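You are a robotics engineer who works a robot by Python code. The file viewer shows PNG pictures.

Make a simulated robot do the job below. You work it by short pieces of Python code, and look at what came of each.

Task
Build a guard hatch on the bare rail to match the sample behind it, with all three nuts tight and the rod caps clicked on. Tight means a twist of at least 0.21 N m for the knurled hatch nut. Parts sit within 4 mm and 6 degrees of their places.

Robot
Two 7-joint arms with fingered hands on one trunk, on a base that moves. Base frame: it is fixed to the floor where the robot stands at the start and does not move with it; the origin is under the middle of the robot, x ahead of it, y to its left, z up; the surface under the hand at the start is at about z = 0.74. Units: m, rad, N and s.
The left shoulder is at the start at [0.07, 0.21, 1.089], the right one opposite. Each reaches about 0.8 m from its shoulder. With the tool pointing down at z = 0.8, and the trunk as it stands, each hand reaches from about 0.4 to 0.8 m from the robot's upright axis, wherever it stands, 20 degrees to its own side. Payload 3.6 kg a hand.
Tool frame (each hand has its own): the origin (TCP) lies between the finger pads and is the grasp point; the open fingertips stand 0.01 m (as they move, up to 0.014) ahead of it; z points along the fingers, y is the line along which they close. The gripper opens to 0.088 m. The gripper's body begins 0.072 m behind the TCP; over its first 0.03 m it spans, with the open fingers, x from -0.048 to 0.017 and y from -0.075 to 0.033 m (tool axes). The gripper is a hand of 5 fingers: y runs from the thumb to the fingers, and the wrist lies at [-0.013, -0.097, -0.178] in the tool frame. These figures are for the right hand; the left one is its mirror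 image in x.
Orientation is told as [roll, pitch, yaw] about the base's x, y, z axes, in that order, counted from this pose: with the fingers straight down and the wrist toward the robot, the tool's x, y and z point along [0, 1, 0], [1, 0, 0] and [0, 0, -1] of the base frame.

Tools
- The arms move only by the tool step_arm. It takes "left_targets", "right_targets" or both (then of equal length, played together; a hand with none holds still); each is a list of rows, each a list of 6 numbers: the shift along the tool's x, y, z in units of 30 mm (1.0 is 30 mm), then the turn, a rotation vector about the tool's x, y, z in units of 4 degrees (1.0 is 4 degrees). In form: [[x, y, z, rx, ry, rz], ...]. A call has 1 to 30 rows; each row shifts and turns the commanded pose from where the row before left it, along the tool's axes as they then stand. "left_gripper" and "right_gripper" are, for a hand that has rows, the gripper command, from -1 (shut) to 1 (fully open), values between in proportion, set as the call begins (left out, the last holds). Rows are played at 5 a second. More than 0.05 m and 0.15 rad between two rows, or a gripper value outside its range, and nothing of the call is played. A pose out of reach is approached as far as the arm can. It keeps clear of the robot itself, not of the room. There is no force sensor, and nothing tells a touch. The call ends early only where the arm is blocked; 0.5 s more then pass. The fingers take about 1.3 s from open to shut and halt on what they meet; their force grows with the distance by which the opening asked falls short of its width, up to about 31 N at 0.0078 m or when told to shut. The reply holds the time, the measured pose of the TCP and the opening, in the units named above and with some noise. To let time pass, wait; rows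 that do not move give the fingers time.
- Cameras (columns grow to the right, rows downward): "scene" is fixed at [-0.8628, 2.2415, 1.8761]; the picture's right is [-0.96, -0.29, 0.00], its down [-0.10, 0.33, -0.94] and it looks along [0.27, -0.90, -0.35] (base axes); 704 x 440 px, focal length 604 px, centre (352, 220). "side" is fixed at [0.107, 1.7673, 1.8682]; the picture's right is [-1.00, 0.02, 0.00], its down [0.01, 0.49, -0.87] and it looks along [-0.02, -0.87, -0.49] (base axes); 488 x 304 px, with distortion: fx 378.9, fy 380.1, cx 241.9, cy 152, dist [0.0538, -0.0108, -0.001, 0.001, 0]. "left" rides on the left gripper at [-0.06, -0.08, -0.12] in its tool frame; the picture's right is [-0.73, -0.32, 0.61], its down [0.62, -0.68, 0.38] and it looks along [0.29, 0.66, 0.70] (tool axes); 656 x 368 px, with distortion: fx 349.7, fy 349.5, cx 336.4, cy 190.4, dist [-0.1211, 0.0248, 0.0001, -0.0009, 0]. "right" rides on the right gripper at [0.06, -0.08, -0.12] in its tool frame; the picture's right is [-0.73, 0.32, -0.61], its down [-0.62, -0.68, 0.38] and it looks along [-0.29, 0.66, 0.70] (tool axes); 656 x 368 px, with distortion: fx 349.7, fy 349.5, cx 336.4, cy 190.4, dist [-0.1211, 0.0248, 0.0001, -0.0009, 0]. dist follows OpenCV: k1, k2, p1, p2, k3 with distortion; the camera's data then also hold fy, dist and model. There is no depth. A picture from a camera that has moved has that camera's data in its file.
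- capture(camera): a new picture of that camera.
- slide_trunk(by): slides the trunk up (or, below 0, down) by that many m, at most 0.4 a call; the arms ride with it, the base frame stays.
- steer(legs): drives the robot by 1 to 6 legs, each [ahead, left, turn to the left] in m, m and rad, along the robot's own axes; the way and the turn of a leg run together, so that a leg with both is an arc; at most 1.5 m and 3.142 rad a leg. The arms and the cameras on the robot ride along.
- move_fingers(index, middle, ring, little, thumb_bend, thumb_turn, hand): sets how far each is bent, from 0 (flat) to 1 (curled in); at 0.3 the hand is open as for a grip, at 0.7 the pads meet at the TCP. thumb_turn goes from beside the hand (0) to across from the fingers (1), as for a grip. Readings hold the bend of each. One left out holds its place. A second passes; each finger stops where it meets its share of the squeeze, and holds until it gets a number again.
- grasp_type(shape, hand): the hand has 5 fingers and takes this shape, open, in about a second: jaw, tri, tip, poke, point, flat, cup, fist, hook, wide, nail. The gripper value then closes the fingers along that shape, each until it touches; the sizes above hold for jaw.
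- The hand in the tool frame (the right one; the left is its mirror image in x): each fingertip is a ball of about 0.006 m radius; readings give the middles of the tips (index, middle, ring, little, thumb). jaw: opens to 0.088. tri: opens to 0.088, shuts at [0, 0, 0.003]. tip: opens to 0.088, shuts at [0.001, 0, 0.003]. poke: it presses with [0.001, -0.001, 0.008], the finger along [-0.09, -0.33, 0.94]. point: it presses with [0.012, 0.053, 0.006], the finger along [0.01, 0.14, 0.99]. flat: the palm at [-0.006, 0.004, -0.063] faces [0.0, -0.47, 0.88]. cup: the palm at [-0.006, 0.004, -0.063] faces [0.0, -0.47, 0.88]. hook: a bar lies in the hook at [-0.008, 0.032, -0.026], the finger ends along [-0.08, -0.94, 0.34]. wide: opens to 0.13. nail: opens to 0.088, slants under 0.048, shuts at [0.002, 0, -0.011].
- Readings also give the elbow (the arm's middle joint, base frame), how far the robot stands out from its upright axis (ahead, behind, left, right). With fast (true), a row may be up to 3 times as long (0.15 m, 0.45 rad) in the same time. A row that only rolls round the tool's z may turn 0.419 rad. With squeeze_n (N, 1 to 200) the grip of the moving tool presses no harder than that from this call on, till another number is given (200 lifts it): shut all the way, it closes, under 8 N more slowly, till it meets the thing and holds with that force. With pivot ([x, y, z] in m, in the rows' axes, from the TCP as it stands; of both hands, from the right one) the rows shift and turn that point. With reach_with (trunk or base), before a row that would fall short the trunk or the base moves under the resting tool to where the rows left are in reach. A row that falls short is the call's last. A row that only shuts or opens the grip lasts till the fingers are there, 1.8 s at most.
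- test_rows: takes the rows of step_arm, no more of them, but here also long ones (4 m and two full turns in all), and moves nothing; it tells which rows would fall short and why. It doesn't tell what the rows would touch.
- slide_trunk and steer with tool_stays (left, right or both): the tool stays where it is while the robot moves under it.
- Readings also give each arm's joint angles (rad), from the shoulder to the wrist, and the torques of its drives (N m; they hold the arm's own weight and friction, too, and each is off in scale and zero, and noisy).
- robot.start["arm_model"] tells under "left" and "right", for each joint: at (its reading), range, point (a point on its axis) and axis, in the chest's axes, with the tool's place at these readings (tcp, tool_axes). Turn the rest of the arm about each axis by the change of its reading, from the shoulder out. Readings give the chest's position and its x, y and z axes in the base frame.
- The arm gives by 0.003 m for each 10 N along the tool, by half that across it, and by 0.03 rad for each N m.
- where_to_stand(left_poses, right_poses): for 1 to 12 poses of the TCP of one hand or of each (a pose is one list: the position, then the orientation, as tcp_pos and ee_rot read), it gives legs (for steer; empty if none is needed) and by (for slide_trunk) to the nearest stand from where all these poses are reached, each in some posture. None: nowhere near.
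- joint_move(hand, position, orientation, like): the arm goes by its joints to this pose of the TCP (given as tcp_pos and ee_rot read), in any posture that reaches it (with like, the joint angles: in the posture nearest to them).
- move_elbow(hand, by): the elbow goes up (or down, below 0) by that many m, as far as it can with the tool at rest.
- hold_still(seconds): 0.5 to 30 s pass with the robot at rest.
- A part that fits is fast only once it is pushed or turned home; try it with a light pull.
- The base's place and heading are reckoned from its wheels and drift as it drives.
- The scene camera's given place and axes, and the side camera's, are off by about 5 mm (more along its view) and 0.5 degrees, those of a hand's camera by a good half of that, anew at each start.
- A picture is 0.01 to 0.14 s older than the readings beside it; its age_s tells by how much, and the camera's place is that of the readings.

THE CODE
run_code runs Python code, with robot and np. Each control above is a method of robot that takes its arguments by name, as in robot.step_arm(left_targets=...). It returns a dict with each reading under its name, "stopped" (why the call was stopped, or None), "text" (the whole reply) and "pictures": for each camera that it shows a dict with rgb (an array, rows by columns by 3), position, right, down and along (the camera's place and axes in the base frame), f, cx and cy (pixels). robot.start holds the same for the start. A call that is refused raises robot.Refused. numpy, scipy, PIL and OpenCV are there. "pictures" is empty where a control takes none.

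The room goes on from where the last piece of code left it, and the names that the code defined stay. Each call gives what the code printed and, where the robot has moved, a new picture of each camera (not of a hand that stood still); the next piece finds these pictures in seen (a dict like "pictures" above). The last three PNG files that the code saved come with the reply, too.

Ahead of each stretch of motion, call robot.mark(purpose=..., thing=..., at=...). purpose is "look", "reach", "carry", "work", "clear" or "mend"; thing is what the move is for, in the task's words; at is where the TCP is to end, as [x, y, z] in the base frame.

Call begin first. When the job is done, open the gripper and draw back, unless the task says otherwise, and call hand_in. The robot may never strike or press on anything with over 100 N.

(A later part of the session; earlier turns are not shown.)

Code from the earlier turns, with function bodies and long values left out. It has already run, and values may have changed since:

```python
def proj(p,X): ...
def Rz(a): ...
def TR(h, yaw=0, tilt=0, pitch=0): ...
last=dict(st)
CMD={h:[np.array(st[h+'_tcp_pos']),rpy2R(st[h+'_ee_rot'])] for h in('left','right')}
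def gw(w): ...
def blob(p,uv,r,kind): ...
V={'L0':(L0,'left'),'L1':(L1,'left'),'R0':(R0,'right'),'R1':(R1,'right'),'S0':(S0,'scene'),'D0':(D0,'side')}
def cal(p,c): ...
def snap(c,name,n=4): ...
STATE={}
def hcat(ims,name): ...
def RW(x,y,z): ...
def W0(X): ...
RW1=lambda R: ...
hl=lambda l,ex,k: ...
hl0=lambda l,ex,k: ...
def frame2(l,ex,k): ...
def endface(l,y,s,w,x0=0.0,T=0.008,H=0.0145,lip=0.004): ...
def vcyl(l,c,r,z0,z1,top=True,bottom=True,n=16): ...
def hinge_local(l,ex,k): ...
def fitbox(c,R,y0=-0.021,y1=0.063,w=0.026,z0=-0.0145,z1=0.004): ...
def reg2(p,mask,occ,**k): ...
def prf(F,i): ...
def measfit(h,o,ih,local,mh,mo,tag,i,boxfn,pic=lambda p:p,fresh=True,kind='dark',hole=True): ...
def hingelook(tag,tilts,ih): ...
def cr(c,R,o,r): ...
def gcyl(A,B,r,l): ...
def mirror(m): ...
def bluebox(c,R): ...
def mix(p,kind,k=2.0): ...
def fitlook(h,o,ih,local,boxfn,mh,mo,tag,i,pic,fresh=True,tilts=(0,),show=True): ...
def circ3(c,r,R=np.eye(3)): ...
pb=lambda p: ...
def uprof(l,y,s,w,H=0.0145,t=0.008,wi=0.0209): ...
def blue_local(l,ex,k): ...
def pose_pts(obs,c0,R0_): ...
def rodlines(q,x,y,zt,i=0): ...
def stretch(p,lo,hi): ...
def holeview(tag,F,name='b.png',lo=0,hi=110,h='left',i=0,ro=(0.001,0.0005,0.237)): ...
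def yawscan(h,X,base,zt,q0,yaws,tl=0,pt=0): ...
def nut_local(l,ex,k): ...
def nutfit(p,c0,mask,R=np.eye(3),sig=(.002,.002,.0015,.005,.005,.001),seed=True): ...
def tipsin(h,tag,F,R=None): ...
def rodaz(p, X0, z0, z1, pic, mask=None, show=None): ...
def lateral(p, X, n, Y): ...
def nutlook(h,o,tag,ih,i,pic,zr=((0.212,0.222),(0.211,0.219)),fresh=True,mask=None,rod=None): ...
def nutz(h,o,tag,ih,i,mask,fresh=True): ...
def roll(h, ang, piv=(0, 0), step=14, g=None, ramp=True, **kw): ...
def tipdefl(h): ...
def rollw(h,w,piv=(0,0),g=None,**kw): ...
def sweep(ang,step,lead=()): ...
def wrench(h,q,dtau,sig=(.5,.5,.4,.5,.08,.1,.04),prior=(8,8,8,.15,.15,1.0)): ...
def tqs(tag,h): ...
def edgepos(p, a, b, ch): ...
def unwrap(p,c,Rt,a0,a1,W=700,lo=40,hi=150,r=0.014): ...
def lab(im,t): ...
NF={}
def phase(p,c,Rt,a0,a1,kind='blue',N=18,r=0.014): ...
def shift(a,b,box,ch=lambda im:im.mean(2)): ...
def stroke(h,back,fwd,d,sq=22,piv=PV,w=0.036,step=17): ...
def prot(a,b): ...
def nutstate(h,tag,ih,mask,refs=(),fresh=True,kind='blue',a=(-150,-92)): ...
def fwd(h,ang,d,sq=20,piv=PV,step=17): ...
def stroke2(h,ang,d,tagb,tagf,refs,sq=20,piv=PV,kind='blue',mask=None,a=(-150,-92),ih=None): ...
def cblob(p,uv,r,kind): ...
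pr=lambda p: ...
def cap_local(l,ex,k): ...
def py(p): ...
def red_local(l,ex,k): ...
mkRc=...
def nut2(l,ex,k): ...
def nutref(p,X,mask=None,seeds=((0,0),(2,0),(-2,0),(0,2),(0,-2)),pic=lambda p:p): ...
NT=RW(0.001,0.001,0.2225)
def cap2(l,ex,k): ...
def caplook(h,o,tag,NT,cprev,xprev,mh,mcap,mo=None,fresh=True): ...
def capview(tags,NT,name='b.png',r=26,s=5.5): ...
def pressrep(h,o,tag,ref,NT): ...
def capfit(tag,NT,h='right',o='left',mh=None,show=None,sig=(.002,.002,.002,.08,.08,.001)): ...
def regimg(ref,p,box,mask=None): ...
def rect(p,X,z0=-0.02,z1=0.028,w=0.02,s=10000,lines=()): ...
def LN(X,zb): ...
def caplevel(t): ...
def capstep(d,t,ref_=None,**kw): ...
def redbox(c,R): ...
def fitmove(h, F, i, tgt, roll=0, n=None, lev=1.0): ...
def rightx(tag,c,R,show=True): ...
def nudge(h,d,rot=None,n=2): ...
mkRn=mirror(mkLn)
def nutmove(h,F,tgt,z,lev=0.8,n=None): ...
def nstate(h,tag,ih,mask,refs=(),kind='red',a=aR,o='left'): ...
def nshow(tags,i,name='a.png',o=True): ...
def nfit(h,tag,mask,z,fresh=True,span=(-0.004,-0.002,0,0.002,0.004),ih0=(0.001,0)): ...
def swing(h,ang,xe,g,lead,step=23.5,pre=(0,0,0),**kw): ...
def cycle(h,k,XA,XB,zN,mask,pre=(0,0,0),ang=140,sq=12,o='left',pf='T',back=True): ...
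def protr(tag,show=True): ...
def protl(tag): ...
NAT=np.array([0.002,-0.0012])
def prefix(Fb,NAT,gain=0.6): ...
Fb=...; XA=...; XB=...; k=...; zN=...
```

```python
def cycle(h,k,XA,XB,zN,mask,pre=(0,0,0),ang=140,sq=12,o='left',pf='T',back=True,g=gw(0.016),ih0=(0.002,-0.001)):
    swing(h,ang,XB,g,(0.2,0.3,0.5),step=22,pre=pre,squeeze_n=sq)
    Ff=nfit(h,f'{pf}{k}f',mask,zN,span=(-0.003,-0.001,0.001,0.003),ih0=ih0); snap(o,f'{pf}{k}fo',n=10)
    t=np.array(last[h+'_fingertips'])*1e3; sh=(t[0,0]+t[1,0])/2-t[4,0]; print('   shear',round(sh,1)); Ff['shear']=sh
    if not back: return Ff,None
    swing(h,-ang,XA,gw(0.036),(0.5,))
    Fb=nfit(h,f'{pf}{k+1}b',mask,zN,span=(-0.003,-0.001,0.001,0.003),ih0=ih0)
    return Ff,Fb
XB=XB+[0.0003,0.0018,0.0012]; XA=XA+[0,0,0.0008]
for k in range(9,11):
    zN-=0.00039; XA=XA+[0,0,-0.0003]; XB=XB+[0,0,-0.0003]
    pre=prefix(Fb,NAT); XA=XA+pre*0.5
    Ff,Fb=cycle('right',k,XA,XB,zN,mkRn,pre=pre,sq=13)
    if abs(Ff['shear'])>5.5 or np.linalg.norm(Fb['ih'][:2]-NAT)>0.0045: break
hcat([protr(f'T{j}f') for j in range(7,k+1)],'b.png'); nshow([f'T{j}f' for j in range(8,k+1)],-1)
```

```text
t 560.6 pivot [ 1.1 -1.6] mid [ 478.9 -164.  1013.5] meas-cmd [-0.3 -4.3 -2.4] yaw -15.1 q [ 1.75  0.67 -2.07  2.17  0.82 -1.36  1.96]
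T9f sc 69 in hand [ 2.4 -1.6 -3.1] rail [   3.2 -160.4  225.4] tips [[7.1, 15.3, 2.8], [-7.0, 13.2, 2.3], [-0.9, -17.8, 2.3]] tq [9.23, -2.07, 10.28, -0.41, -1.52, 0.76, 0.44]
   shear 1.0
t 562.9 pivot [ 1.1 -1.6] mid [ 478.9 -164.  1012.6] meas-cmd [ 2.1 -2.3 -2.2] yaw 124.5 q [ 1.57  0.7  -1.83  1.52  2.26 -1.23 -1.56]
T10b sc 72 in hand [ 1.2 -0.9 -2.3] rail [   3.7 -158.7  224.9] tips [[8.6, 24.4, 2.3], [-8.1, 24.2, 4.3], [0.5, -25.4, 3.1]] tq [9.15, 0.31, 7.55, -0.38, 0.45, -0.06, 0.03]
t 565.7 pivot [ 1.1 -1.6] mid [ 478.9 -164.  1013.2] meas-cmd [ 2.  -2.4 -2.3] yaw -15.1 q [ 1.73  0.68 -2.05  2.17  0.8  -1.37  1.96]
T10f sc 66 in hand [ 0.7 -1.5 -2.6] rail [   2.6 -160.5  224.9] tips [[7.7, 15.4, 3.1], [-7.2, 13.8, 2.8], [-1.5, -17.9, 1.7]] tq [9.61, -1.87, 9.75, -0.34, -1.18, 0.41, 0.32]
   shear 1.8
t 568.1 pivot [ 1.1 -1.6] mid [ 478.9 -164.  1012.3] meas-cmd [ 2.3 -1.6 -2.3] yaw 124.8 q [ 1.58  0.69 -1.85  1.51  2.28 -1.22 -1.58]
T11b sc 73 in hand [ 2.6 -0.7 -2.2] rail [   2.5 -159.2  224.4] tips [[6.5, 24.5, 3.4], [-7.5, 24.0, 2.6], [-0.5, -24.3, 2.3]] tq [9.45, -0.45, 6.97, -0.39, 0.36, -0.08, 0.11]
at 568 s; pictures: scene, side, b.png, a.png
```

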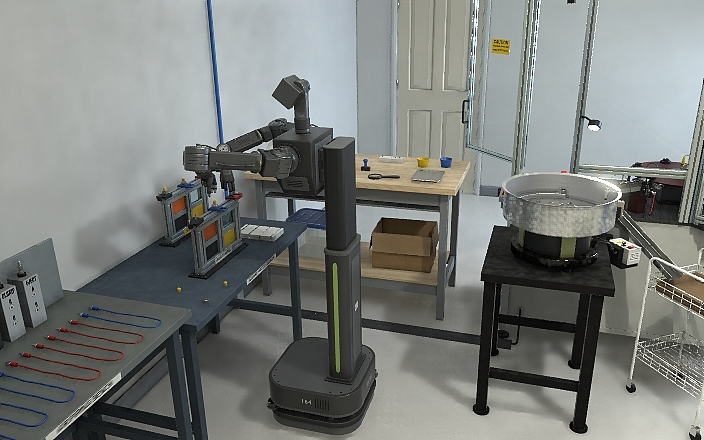

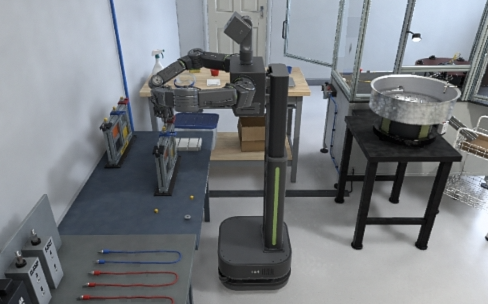

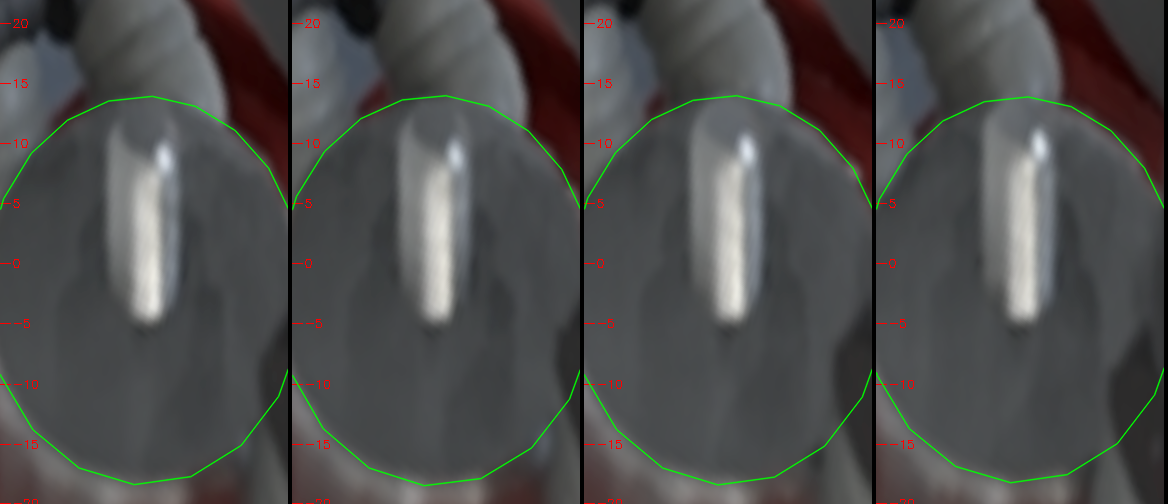

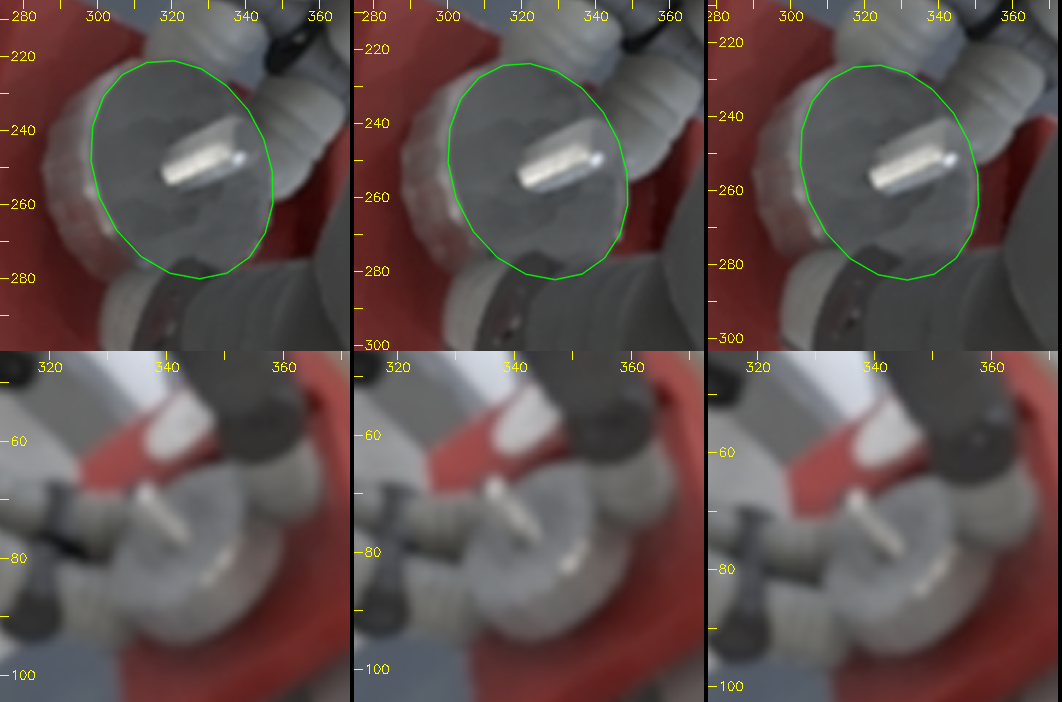

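```python
TREFr=np.mean([tqs(f'T{j}f','right') for j in range(3,11)],0)
for j in range(1,11): wrench('right',STATE[f'T{j}f'][0]['right_joint angles'],tqs(f'T{j}f','right')-TREFr)
k=11; zN=0.2241; XA=XA+[0,0,-0.0004]; XB=XB+[0,0,-0.0005]
Ff,_=cycle('right',k,XA,XB,zN,mkRn,pre=prefix(Fb,NAT),sq=13,back=False)
wrench('right',last['right_joint angles'],tqs(f'T{k}f','right')-TREFr)
hcat([protr(f'T{j}f') for j in range(8,k+1)],'b.png'); nshow([f'T{j}f' for j in range(9,k+1)],-1)
```

```text
hand exerts F [ 1.9 -2.8 -5.2] M [ 0.04 -0.03  0.07] sd [1.03 0.81 1.15 0.14 0.14 0.09]
hand exerts F [ 2.1  0.9 -0.1] M [0.   0.02 0.04] sd [1.03 0.81 1.17 0.14 0.14 0.09]
hand exerts F [ 0.5 -1.9  0. ] M [-0.    0.02  0.05] sd [1.04 0.81 1.18 0.14 0.14 0.09]
hand exerts F [ 1.7  1.3 -2.1] M [-0.03 -0.09 -0.05] sd [1.04 0.81 1.18 0.14 0.14 0.09]
hand exerts F [-0.4 -2.1 -1.5] M [0.01 0.02 0.02] sd [1.05 0.81 1.18 0.14 0.14 0.09]
hand exerts F [0.8 3.8 1.7] M [-0.01  0.   -0.09] sd [1.04 0.81 1.18 0.14 0.14 0.09]
hand exerts F [-3.9 -1.  -0. ] M [0.01 0.06 0.06] sd [1.04 0.81 1.18 0.14 0.14 0.09]
hand exerts F [0.8 0.2 1.3] M [ 0.01  0.   -0.03] sd [1.04 0.81 1.18 0.14 0.14 0.09]
hand exerts F [ 1.3  0.8 -0.4] M [ 0.02 -0.04  0.01] sd [1.04 0.81 1.18 0.14 0.14 0.09]
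hand exerts F [-0.8 -1.1  1. ] M [-0.    0.02  0.04] sd [1.04 0.81 1.18 0.14 0.13 0.09]
t 570.8 pivot [ 1.1 -1.6] mid [ 478.9 -164.  1012.7] meas-cmd [ 1.3 -4.2 -2.1] yaw -15.2 q [ 1.73  0.68 -2.04  2.17  0.81 -1.37  1.95]
T11f sc 73 in hand [ 2.1 -2.  -4. ] rail [   2.2 -160.5  224. ] tips [[8.2, 14.4, 3.3], [-7.6, 12.5, 3.1], [-2.9, -18.1, 1.9]] tq [9.06, -2.55, 9.4, -0.35, -1.21, 0.96, 0.42]
   shear 3.2
hand exerts F [ 0.7  1.3 -2. ] M [0.03 0.01 0.02] sd [1.04 0.81 1.18 0.14 0.14 0.09]
at 571 s; pictures: scene, right, side, b.png, a.png
```

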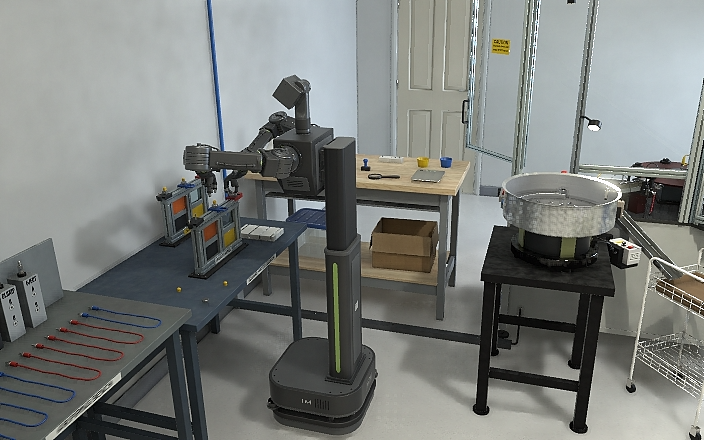

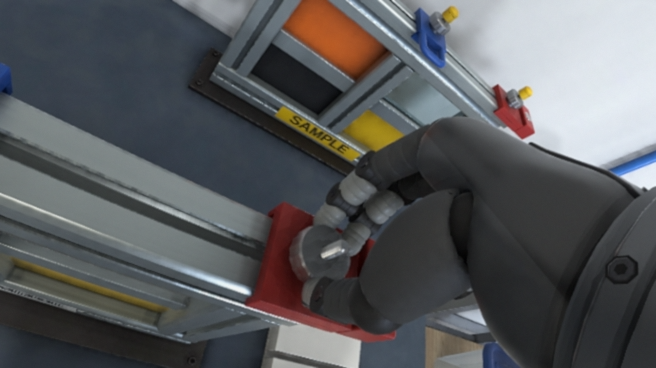

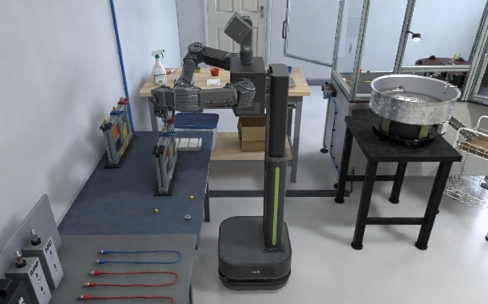

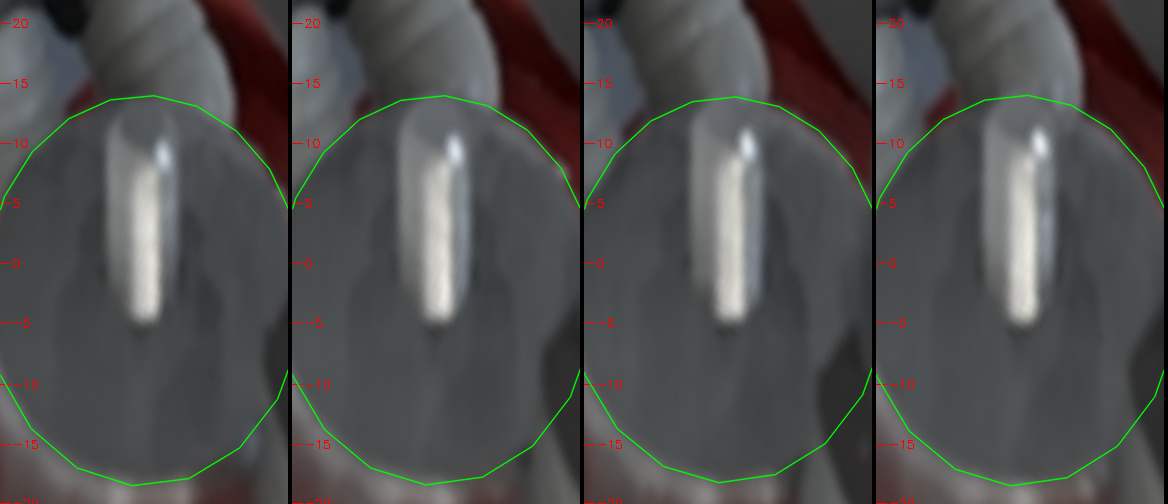

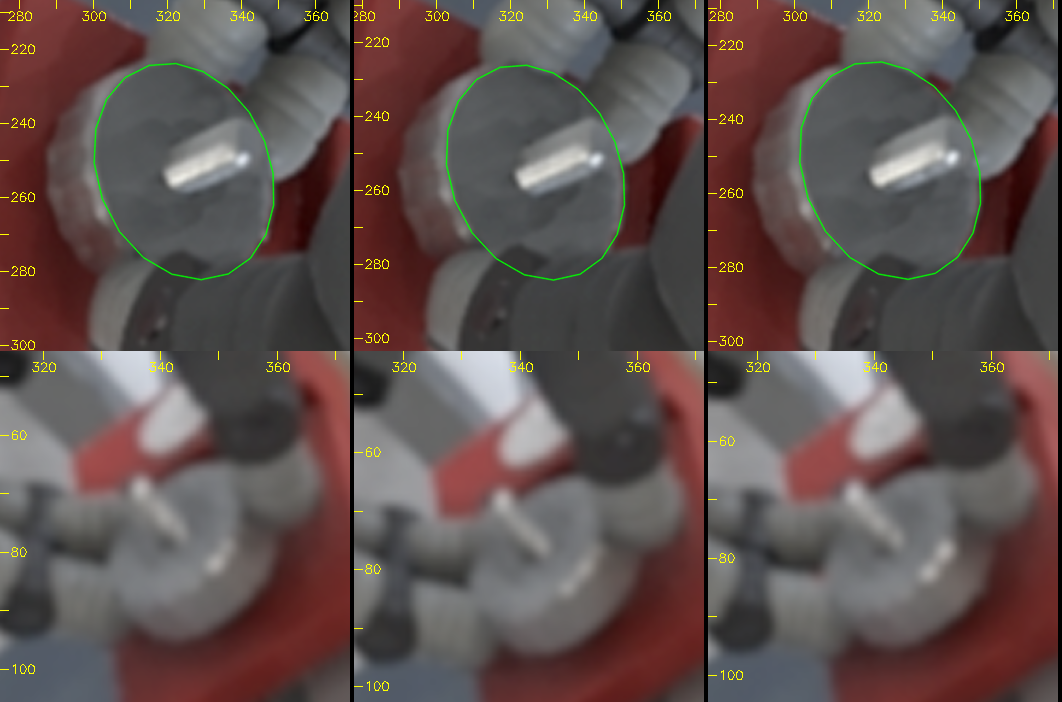

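```python
XM=np.array([0.4789,-0.1645,XB[2]-0.0003])
swing('right',-70,XM,gw(0.036),(0.5,))
k=12; zN=0.2238
Fb=nfit('right','T12b',mkRn,zN,span=(-0.003,-0.001,0.001,0.003),ih0=(0.002,-0.001))
Ff,_=cycle('right',k,XM,XB,zN,mkRn,pre=prefix(Fb,NAT),sq=13,ang=70,back=False)
wrench('right',last['right_joint angles'],tqs(f'T{k}f','right')-TREFr)
hcat([protr(f'T{j}f') for j in range(9,k+1)],'b.png'); nshow([f'T{j}f' for j in range(10,k+1)],-1)
```

```text
t 572.4 pivot [ 1.  -1.1] mid [ 478.9 -165.4 1012.4] meas-cmd [ 2.3 -1.1 -1.2] yaw 54.4 q [ 1.86  0.88 -2.22  2.02  1.36 -0.48  0.29]
T12b sc 79 in hand [ 2.2 -2.3 -1.6] rail [   3.6 -160.6  224.7] tips [[7.3, 24.6, 3.0], [-7.5, 23.8, 3.2], [-0.7, -25.0, 2.5]] tq [7.51, -1.62, 7.34, -0.46, -0.11, 0.42, 0.11]
t 574.7 pivot [ 1.  -1.1] mid [ 478.9 -165.4 1012.7] meas-cmd [ 0.3 -2.9 -2.4] yaw -15.2 q [ 1.73  0.67 -2.06  2.17  0.81 -1.37  1.96]
T12f sc 66 in hand [ 1.9 -1.2 -2.9] rail [   3.5 -160.3  224.9] tips [[7.4, 16.6, 2.7], [-7.7, 13.6, 2.0], [-1.6, -18.3, 2.3]] tq [8.96, -1.78, 9.48, -1.12, -1.47, 0.42, 0.41]
   shear 1.5
hand exerts F [ 2.2 -0.7 -1.8] M [-0.02 -0.03 -0.03] sd [1.04 0.81 1.18 0.14 0.14 0.09]
at 575 s; pictures: scene, side, b.png, a.png
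```

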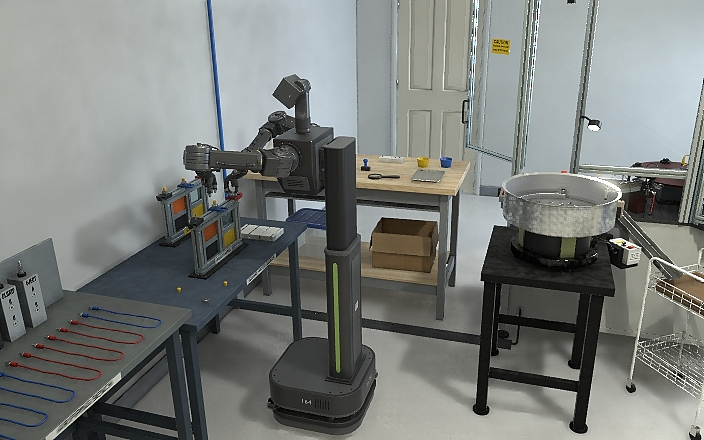

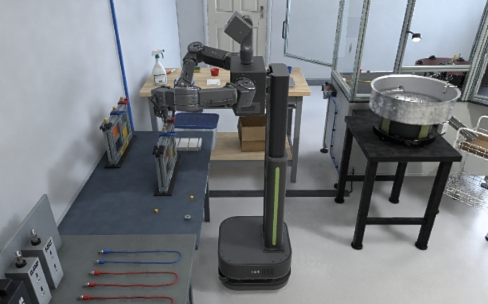

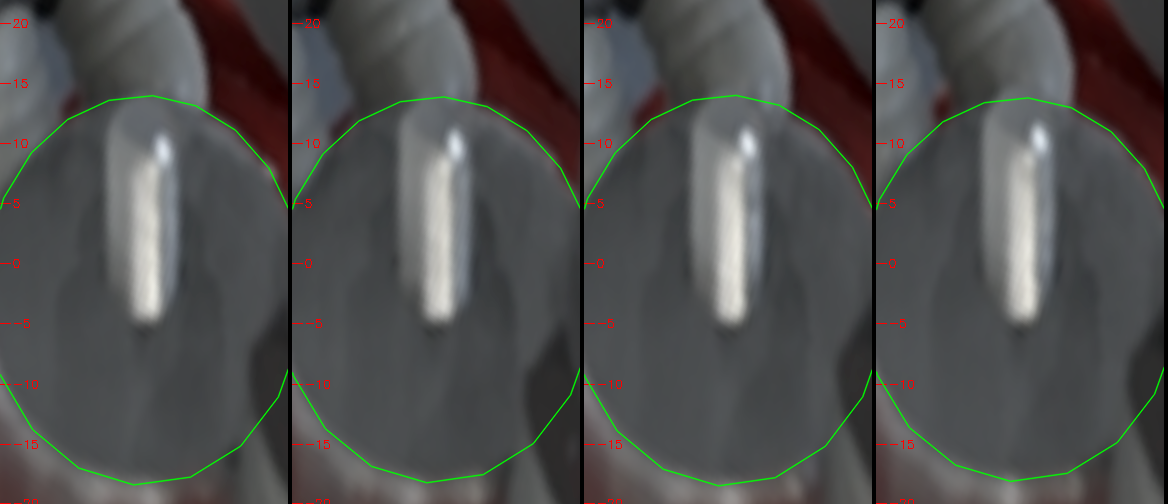

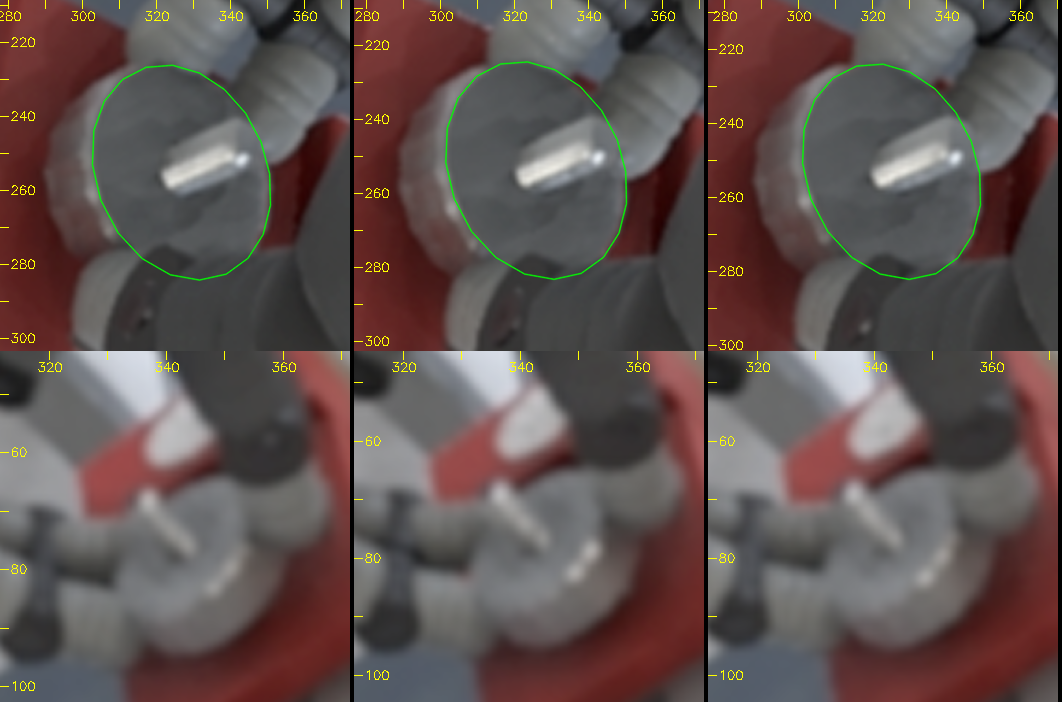

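```python
p=cal(*V['C6r']); q,F6=nutref(p,NT,mkRc)
pl6=cal(*V['C6l']); ql,_=nutref(pl6,NT)
pl12=cal(*V['T12fo']); XR=RW(0.001,-0.159,0.2235); q12,_=nutref(pl12,XR+[0.002,0,0]); 
hcat([rect(q,NT,z0=-0.02,z1=0.022,w=0.012,s=12000,lines=[(circ3(NT,0.0132),(0,255,0))]),protr('T12f'),rect(ql,NT,z0=-0.02,z1=0.022,w=0.014,s=12000,lines=[(circ3(NT,0.0132),(0,255,0))]),rect(q12,XR+[0.002,0,0],z0=-0.02,z1=0.022,w=0.014,s=12000,lines=[(circ3(XR+[0.002,0,0],0.0132),(0,255,0))])],'a.png')
for pp,X in((q,NT),(cal(*V['T12f']),NF['T12f']['c'])):
    d=pp['position']-X; print(d[2]/np.linalg.norm(d[:2]))
```

```text
nut ref: score 49 camera shift mm [-1.1 -0.1 -0.5]
  nut ref: score 25 camera shift mm [-0.5  0.6 -1. ]
  nut ref: score 22 camera shift mm [ 0.1  0.4 -0.5]
1.6217092104373325
1.1910931176288115
at 575 s; pictures: a.png
```

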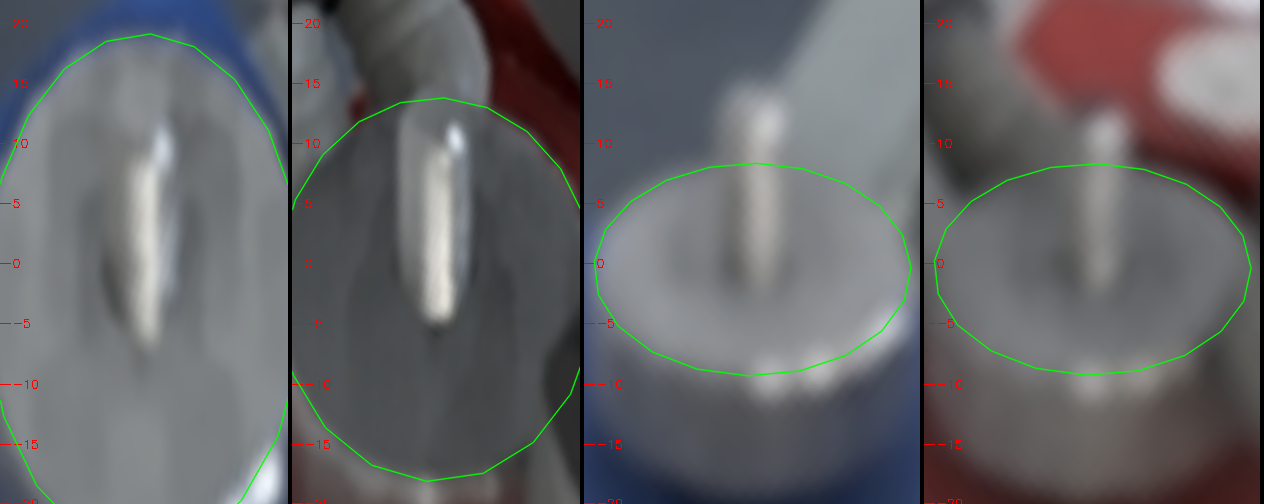

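```python
def arcpos(XB,Rb,pv,ang): return XB+(Rb-Rb@Rz(-ang))@np.r_[pv,0]
pvR=np.array([0.0011,-0.0015]); XB=XB+[0,0,-0.0003]
XM=arcpos(XB,CMD['right'][1],pvR,110)+[0,0,-0.0008]
swing('right',-110,XM,gw(0.036),(0.5,))
k=13; zN=0.2236
Fb=nfit('right','T13b',mkRn,zN,span=(-0.003,-0.001,0.001,0.003),ih0=(0.002,-0.001))
Ff,_=cycle('right',k,XM,XB,zN,mkRn,pre=prefix(Fb,NAT),sq=13,ang=110,back=False)
wrench('right',last['right_joint angles'],tqs(f'T{k}f','right')-TREFr)
hcat([protr(f'T{j}f') for j in range(10,k+1)],'b.png'); nshow([f'T{j}f' for j in range(11,k+1)],-1)
```

```text
t 576.7 pivot [ 1.1 -1.5] mid [ 479.  -164.5 1011.6] meas-cmd [ 2.7 -0.7 -2. ] yaw 94.6 q [ 1.61  0.84 -1.88  1.73  2.12 -0.87 -1.04]
T13b sc 57 in hand [ 2.7 -2.7 -2.1] rail [   5.2 -158.   224.3] tips [[8.2, 23.2, 3.5], [-7.5, 24.2, 2.3], [-0.4, -25.0, 2.7]] tq [8.36, 0.35, 7.78, -0.15, 0.37, 0.13, 0.03]
t 579.2 pivot [ 0.6 -1.2] mid [ 478.6 -164.9 1012.4] meas-cmd [ 2.1 -2.8 -2.6] yaw -15.1 q [ 1.7   0.69 -2.01  2.17  0.79 -1.39  1.93]
T13f sc 60 in hand [ 1.1 -1.5 -2.6] rail [   2.5 -160.8  224.8] tips [[7.0, 14.9, 3.7], [-6.1, 13.7, 1.7], [-2.5, -17.6, 2.6]] tq [8.91, -1.57, 9.1, -0.61, -1.24, 0.34, 0.36]
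   shear 2.9
hand exerts F [ 0.6 -1.4 -1.4] M [-0.   -0.03 -0.  ] sd [1.04 0.81 1.17 0.14 0.14 0.09]
at 579 s; pictures: scene, side, b.png, a.png
```

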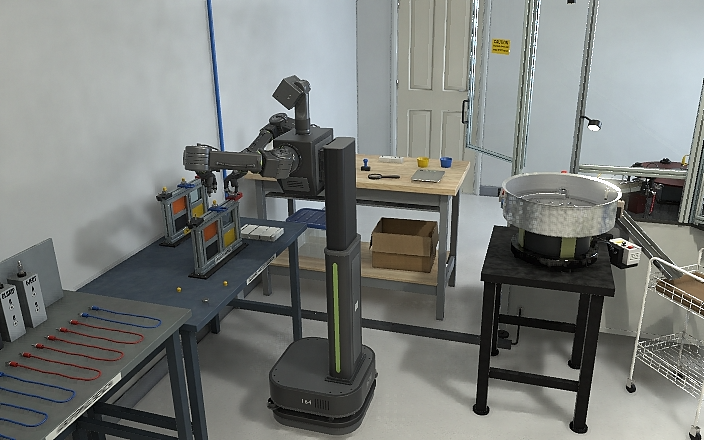

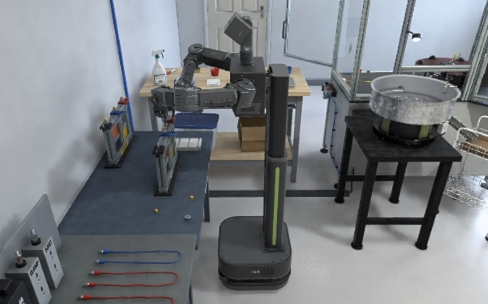

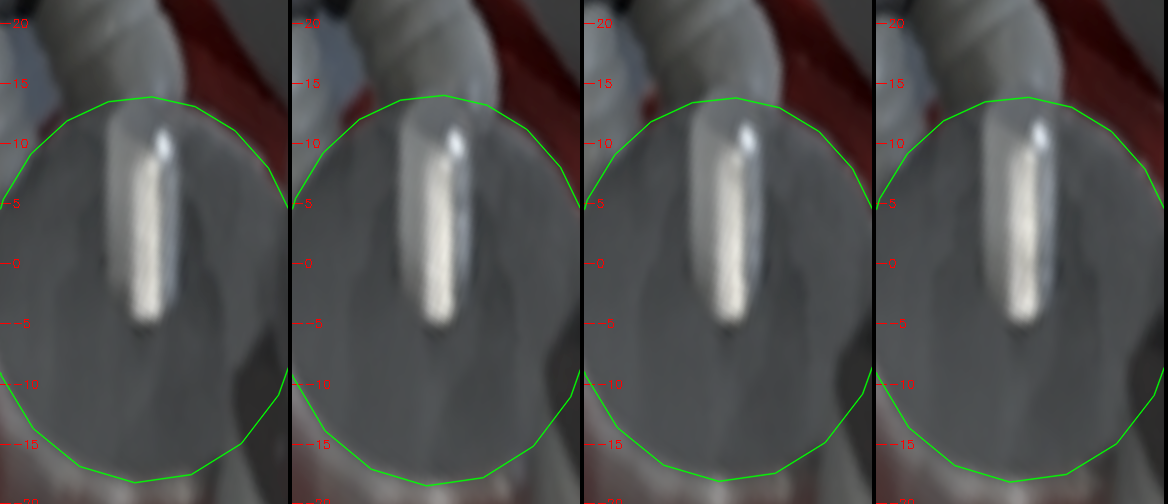

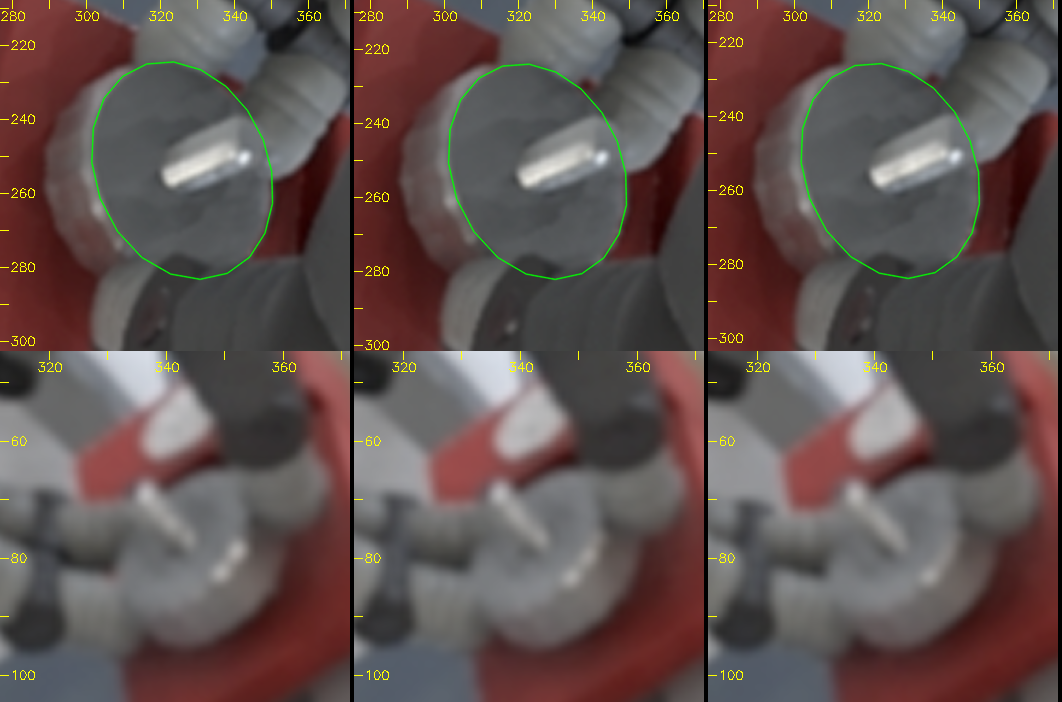

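```python
def part(k,ang,zN,dz=-0.0003):
    global XB,Fb,Ff
    XB=XB+[0,0,dz]; XM=arcpos(XB,CMD['right'][1],np.array([0.0008,-0.0012]),ang)+[0,0,-0.0008]
    swing('right',-ang,XM,gw(0.036),(0.5,))
    Fb=nfit('right',f'T{k}b',mkRn,zN,span=(-0.003,-0.001,0.001,0.003),ih0=(0.002,-0.001))
    Ff,_=cycle('right',k,XM,XB,zN,mkRn,pre=prefix(Fb,NAT),sq=13,ang=ang,back=False)
    wrench('right',last['right_joint angles'],tqs(f'T{k}f','right')-TREFr)
    hcat([protr(f'T{j}f') for j in range(k-3,k+1)],'b.png'); nshow([f'T{j}f' for j in range(k-2,k+1)],-1)
part(14,110,0.2236)
```

```text
t 581.3 pivot [ 0.8 -1.2] mid [ 478.8 -164.9 1011.3] meas-cmd [ 3.   0.1 -1.5] yaw 94.7 q [ 1.57  0.85 -1.85  1.73  2.1  -0.88 -1.04]
T14b sc 66 in hand [ 2.5 -2.5 -3.5] rail [   4.1 -159.   223.7] tips [[6.4, 23.8, 3.1], [-6.9, 24.2, 3.8], [0.0, -24.6, 1.3]] tq [8.89, 0.19, 7.35, 0.21, 0.25, 0.24, 0.1]
t 583.8 pivot [ 0.4 -0.9] mid [ 478.4 -165.2 1012.1] meas-cmd [ 2.5 -2.4 -2.7] yaw -15.0 q [ 1.7   0.7  -2.    2.17  0.8  -1.4   1.92]
T14f sc 69 in hand [ 1.1 -2.  -2.7] rail [   2.7 -161.   224.1] tips [[7.1, 14.1, 2.5], [-8.8, 12.4, 3.1], [-3.3, -19.2, 2.7]] tq [9.47, -1.45, 9.86, -0.75, -1.42, 0.22, 0.39]
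   shear 2.4
hand exerts F [ 0.6 -1.6  0.5] M [-0.01 -0.03 -0.04] sd [1.04 0.81 1.17 0.14 0.14 0.09]
at 584 s; pictures: scene, side, b.png, a.png
```

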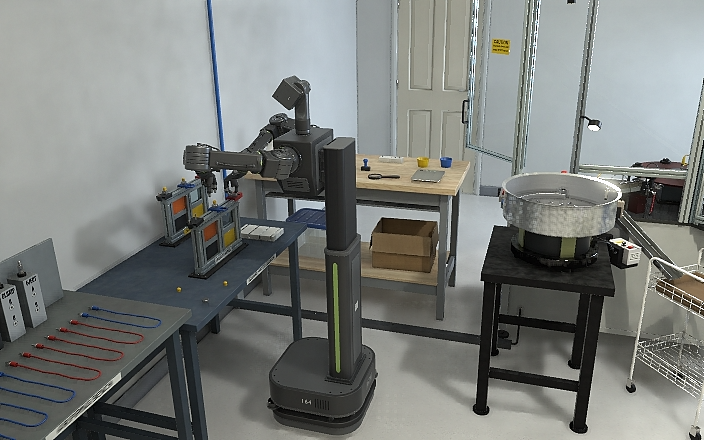

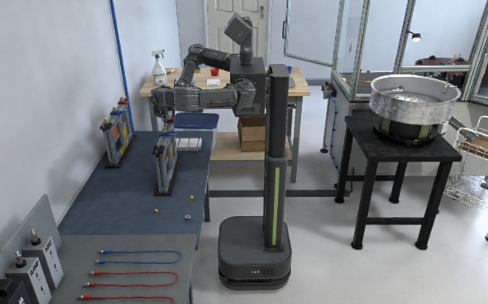

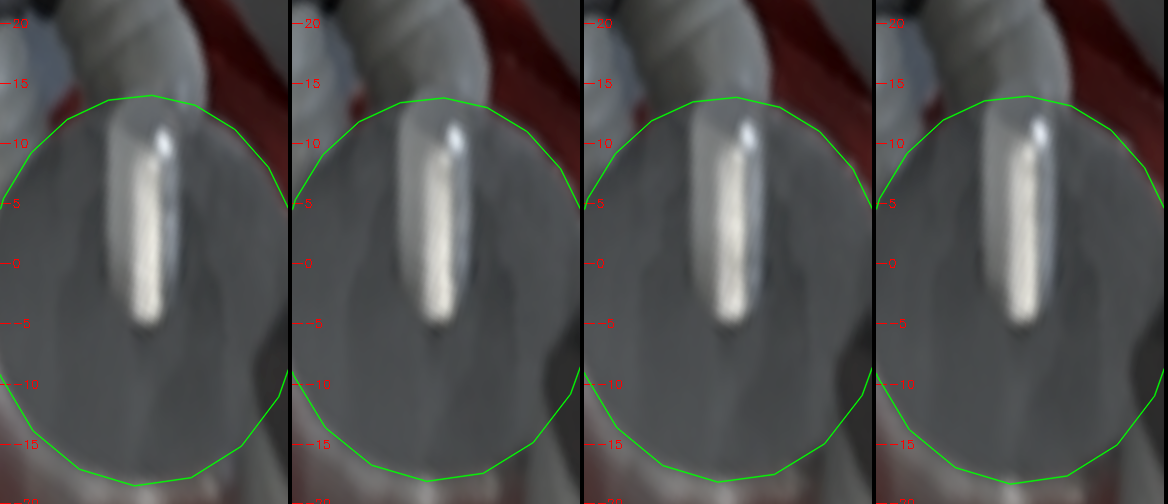

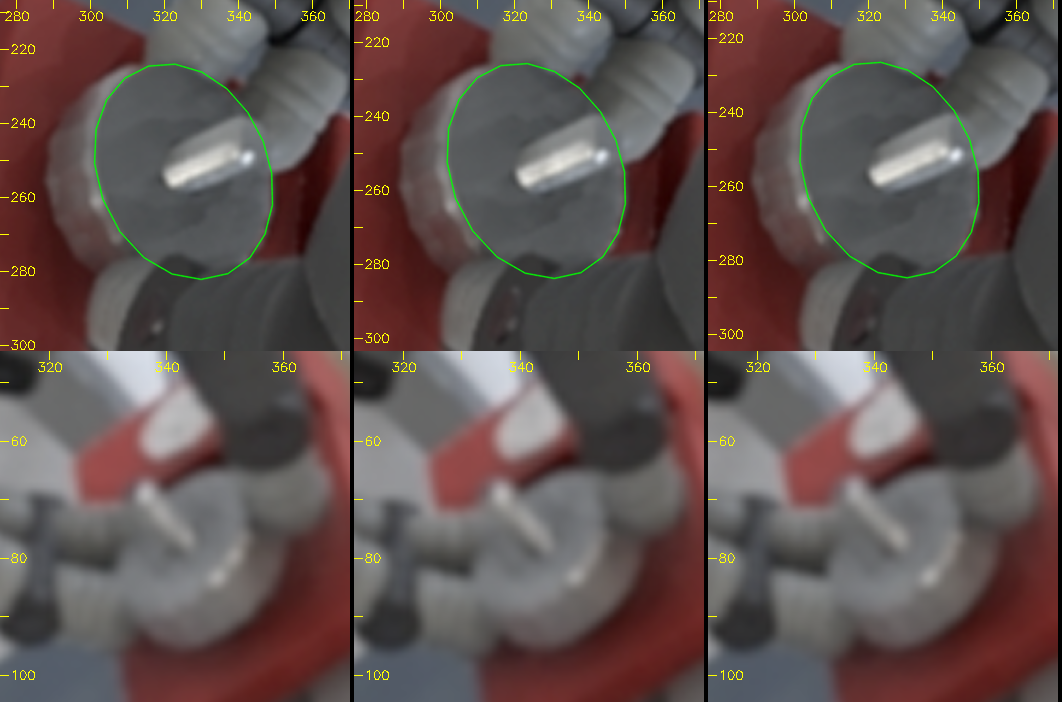

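```python
part(15,110,0.2233)
```

```text
t 586.0 pivot [ 0.8 -1.2] mid [ 478.8 -164.9 1011. ] meas-cmd [ 2.1 -1.2 -3. ] yaw 94.7 q [ 1.57  0.85 -1.84  1.73  2.09 -0.88 -1.03]
T15b sc 64 in hand [ 1.8 -1.5 -2.7] rail [   4.  -158.7  224. ] tips [[7.6, 24.2, 3.0], [-8.0, 23.8, 2.4], [-0.5, -25.7, 1.3]] tq [8.42, 0.32, 7.93, -0.13, 0.37, 0.13, 0.04]
t 588.5 pivot [ 0.8 -1.2] mid [ 478.8 -164.9 1011.8] meas-cmd [ 2.  -4.7 -3. ] yaw -15.0 q [ 1.67  0.7  -1.98  2.17  0.78 -1.41  1.91]
T15f sc 84 in hand [ 3.5 -3.3 -3.8] rail [   1.5 -160.5  223.6] tips [[7.7, 14.4, 2.7], [-7.5, 12.2, 2.3], [-10.1, -14.7, 1.0]] tq [8.65, -3.7, 10.97, 0.91, -1.03, 1.31, 0.53]
   shear 10.2
hand exerts F [-2.   3.9  0.7] M [-0.02 -0.   -0.1 ] sd [1.04 0.81 1.16 0.14 0.13 0.09]
at 589 s; pictures: scene, side, b.png, a.png
```

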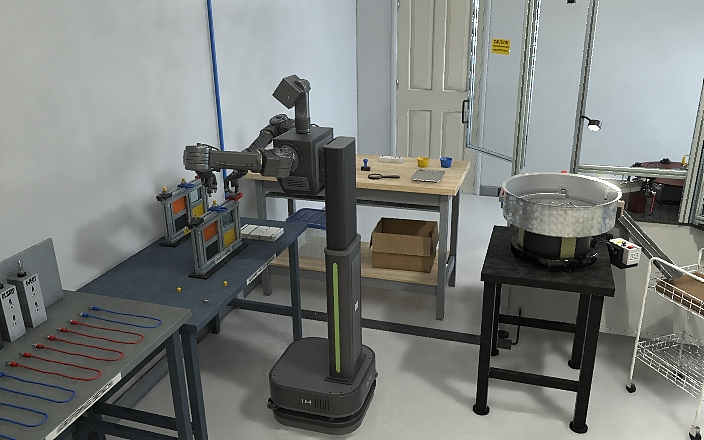

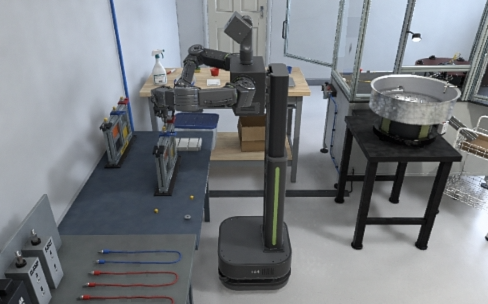

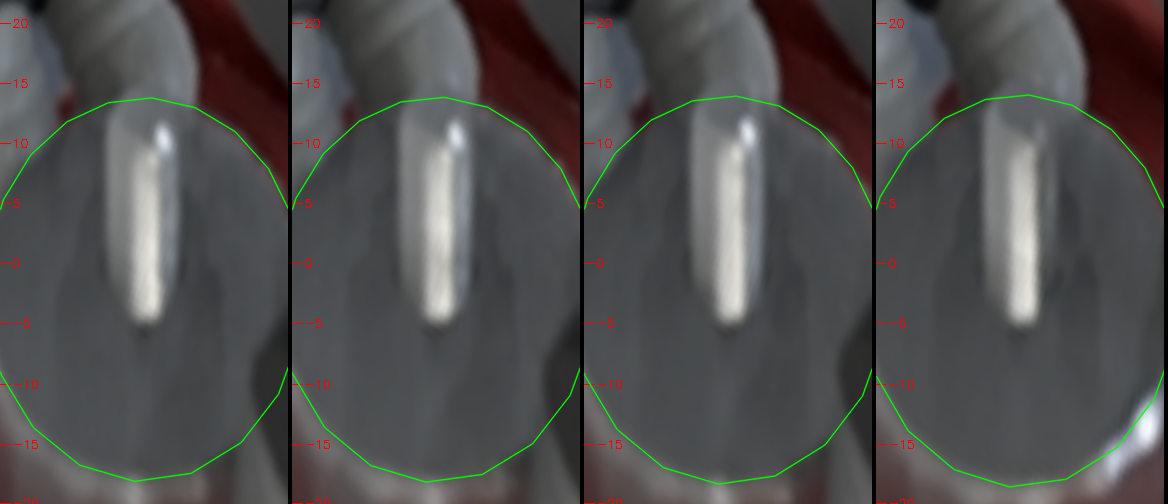

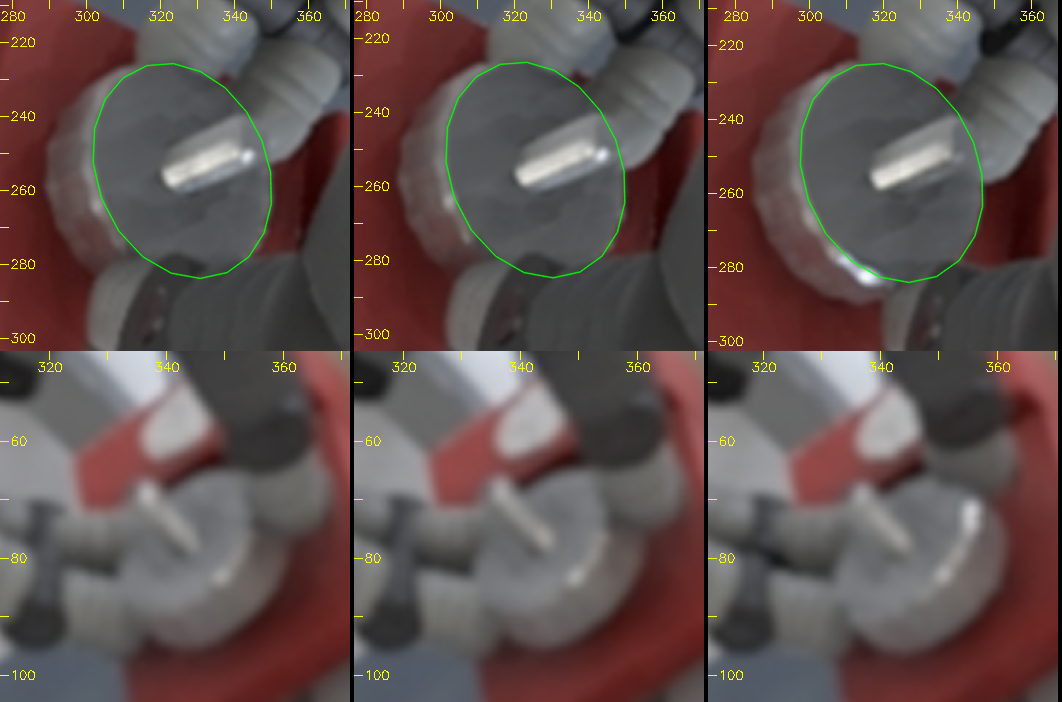

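```python
rs=[robot.capture(camera='side') for _ in range(3)]
print([k for k in rs[0].keys()]); 
for r in rs: print(r.get('right_joint torques'))
print(last['right_bend'],last['right_opening'] if 'right_opening' in last else [k for k in last])
for t in STATE:
    s=STATE[t][0]
    if 'left_fingertips' in s and abs(s['left_fingertips'][4][0])>0.004 and abs(s['left_fingertips'][4][1])<0.022 and abs(s['left_tcp_pos'][2]-1.01)<0.02: print(t,s['time_s'],np.round(np.array(s['left_fingertips'])[[0,1,4]]*1e3,1).tolist(),s['left_bend'],s['left_joint torques'])
```

```text
['stopped', 'text', 'taken', 'pictures']
None
None
None
[0.62, 0.66, 1.0, 1.0, 0.61, 1.0] ['stopped', 'text', 'time_s', 'left_tcp_pos', 'left_ee_rot', 'left_width', 'left_shape', 'left_bend', 'left_fingertips', 'left_joint angles', 'left_joint torques', 'left_elbow', 'right_tcp_pos', 'right_ee_rot', 'right_width', 'right_shape', 'right_bend', 'right_fingertips', 'right_joint angles', 'right_joint torques', 'right_elbow', 'trunk travel left (down, up)', 'robot x, y, heading', 'stands out', 'chest position', 'chest axes', 'pictures', 'arm_model', "left joints allow a turn about the tool's z of", "right joints allow a turn about the tool's z of", 'stopped in row 7 (right hand)']
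N32l 409.9 [[-8.1, 12.4, 2.7], [7.1, 16.0, 3.1], [-5.7, -12.7, 2.2]] [0.65, 0.61, 1.0, 1.0, 0.62, 0.98] [25.9, -0.15, 8.29, -2.73, -0.1, 1.12, -0.37]
N35l 415.0 [[-9.4, 13.9, 3.0], [12.2, 13.0, 2.9], [-4.6, -14.3, 2.2]] [0.63, 0.63, 1.0, 1.0, 0.61, 0.98] [17.07, -1.51, 5.74, 2.88, 0.87, -0.7, 0.08]
N36l 416.4 [[-5.3, 9.8, 1.7], [13.4, 13.3, 2.7], [-9.7, 0.8, -3.2]] [0.69, 0.63, 1.0, 1.0, 0.67, 0.97] [31.03, 4.38, 9.95, -8.57, -1.6, 2.7, -0.57]
N36r 416.4 [[-5.3, 9.8, 1.7], [13.4, 13.3, 2.7], [-9.7, 0.8, -3.2]] [0.69, 0.63, 1.0, 1.0, 0.67, 0.97] [31.03, 4.38, 9.95, -8.57, -1.6, 2.7, -0.57]
N39l 423.1 [[-7.0, 14.1, 2.6], [7.3, 17.0, 3.4], [-6.0, -13.5, 2.2]] [0.63, 0.6, 1.0, 1.0, 0.61, 0.98] [24.24, -0.8, 7.58, -1.72, -0.15, 1.2, -0.46]
at 589 s; pictures: none, as the robot has not moved
```

```python
robot.mark(purpose='work',thing='knurled nut on the right rod: tighten',at=[0.479,-0.166,1.010])
RB=TR('right',-15); XB2=XB+RB@[0.003,0,0]+[0,0,0.0005]
XM=arcpos(XB,CMD['right'][1],np.array([0.0008,-0.0012]),50)+TR('right',35)@[0.002,0,0]+[0,0,-0.0003]
swing('right',-50,XM,gw(0.036),(0.5,0.5))
Fb=nfit('right','T16b',mkRn,0.2233,span=(-0.003,-0.001,0.001,0.003),ih0=(0.0,-0.001))
pre=prefix(Fb,NAT-[0.0025,0])
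swing('right',50,XB2,gw(0.016),(0.2,0.3,0.5),step=13,pre=pre,squeeze_n=14)
Ff=nfit('right','T16f',mkRn,0.2233,span=(-0.003,-0.001,0.001,0.003),ih0=(0.0,-0.001)); snap('left','T16fo',n=10)
wrench('right',last['right_joint angles'],tqs('T16f','right')-TREFr); print(last['right_bend'])
nshow(['T14f','T15f','T16f'],-1)
```

```text
t 590.3 pivot [-0.2 -3.3] mid [ 478.3 -164.6 1011.5] meas-cmd [ 3.2 -1.6 -1.3] yaw 34.8 q [ 1.84  0.87 -2.18  2.13  0.9  -0.68  1.01]
T16b sc 66 in hand [-0.7 -3.1 -2.6] rail [   2.3 -159.9  223.4] tips [[8.2, 22.5, 4.6], [-7.2, 24.5, 4.1], [-0.8, -25.2, 2.5]] tq [7.92, -1.39, 6.58, -0.29, -0.21, 0.15, 0.04]
t 592.5 pivot [-2.8  0.6] mid [ 477.8 -163.4 1012.3] meas-cmd [ 1.9 -1.1 -1.5] yaw -14.9 q [ 1.77  0.64 -2.1   2.16  0.83 -1.34  1.98]
T16f sc 51 in hand [-3.4 -1.4 -1.9] rail [   2.3 -160.1  224.1] tips [[8.4, 11.8, 1.4], [-8.4, 14.6, 4.3], [0.6, -18.7, 2.2]] tq [8.44, 1.1, 5.27, -1.37, -0.5, -1.16, -0.03]
hand exerts F [ -1.3 -10.4  -3.3] M [0.03 0.01 0.15] sd [1.04 0.81 1.18 0.14 0.14 0.09]
[0.66, 0.62, 1.0, 1.0, 0.6, 1.0]
at 592 s; pictures: scene, right, left, side, a.png
```

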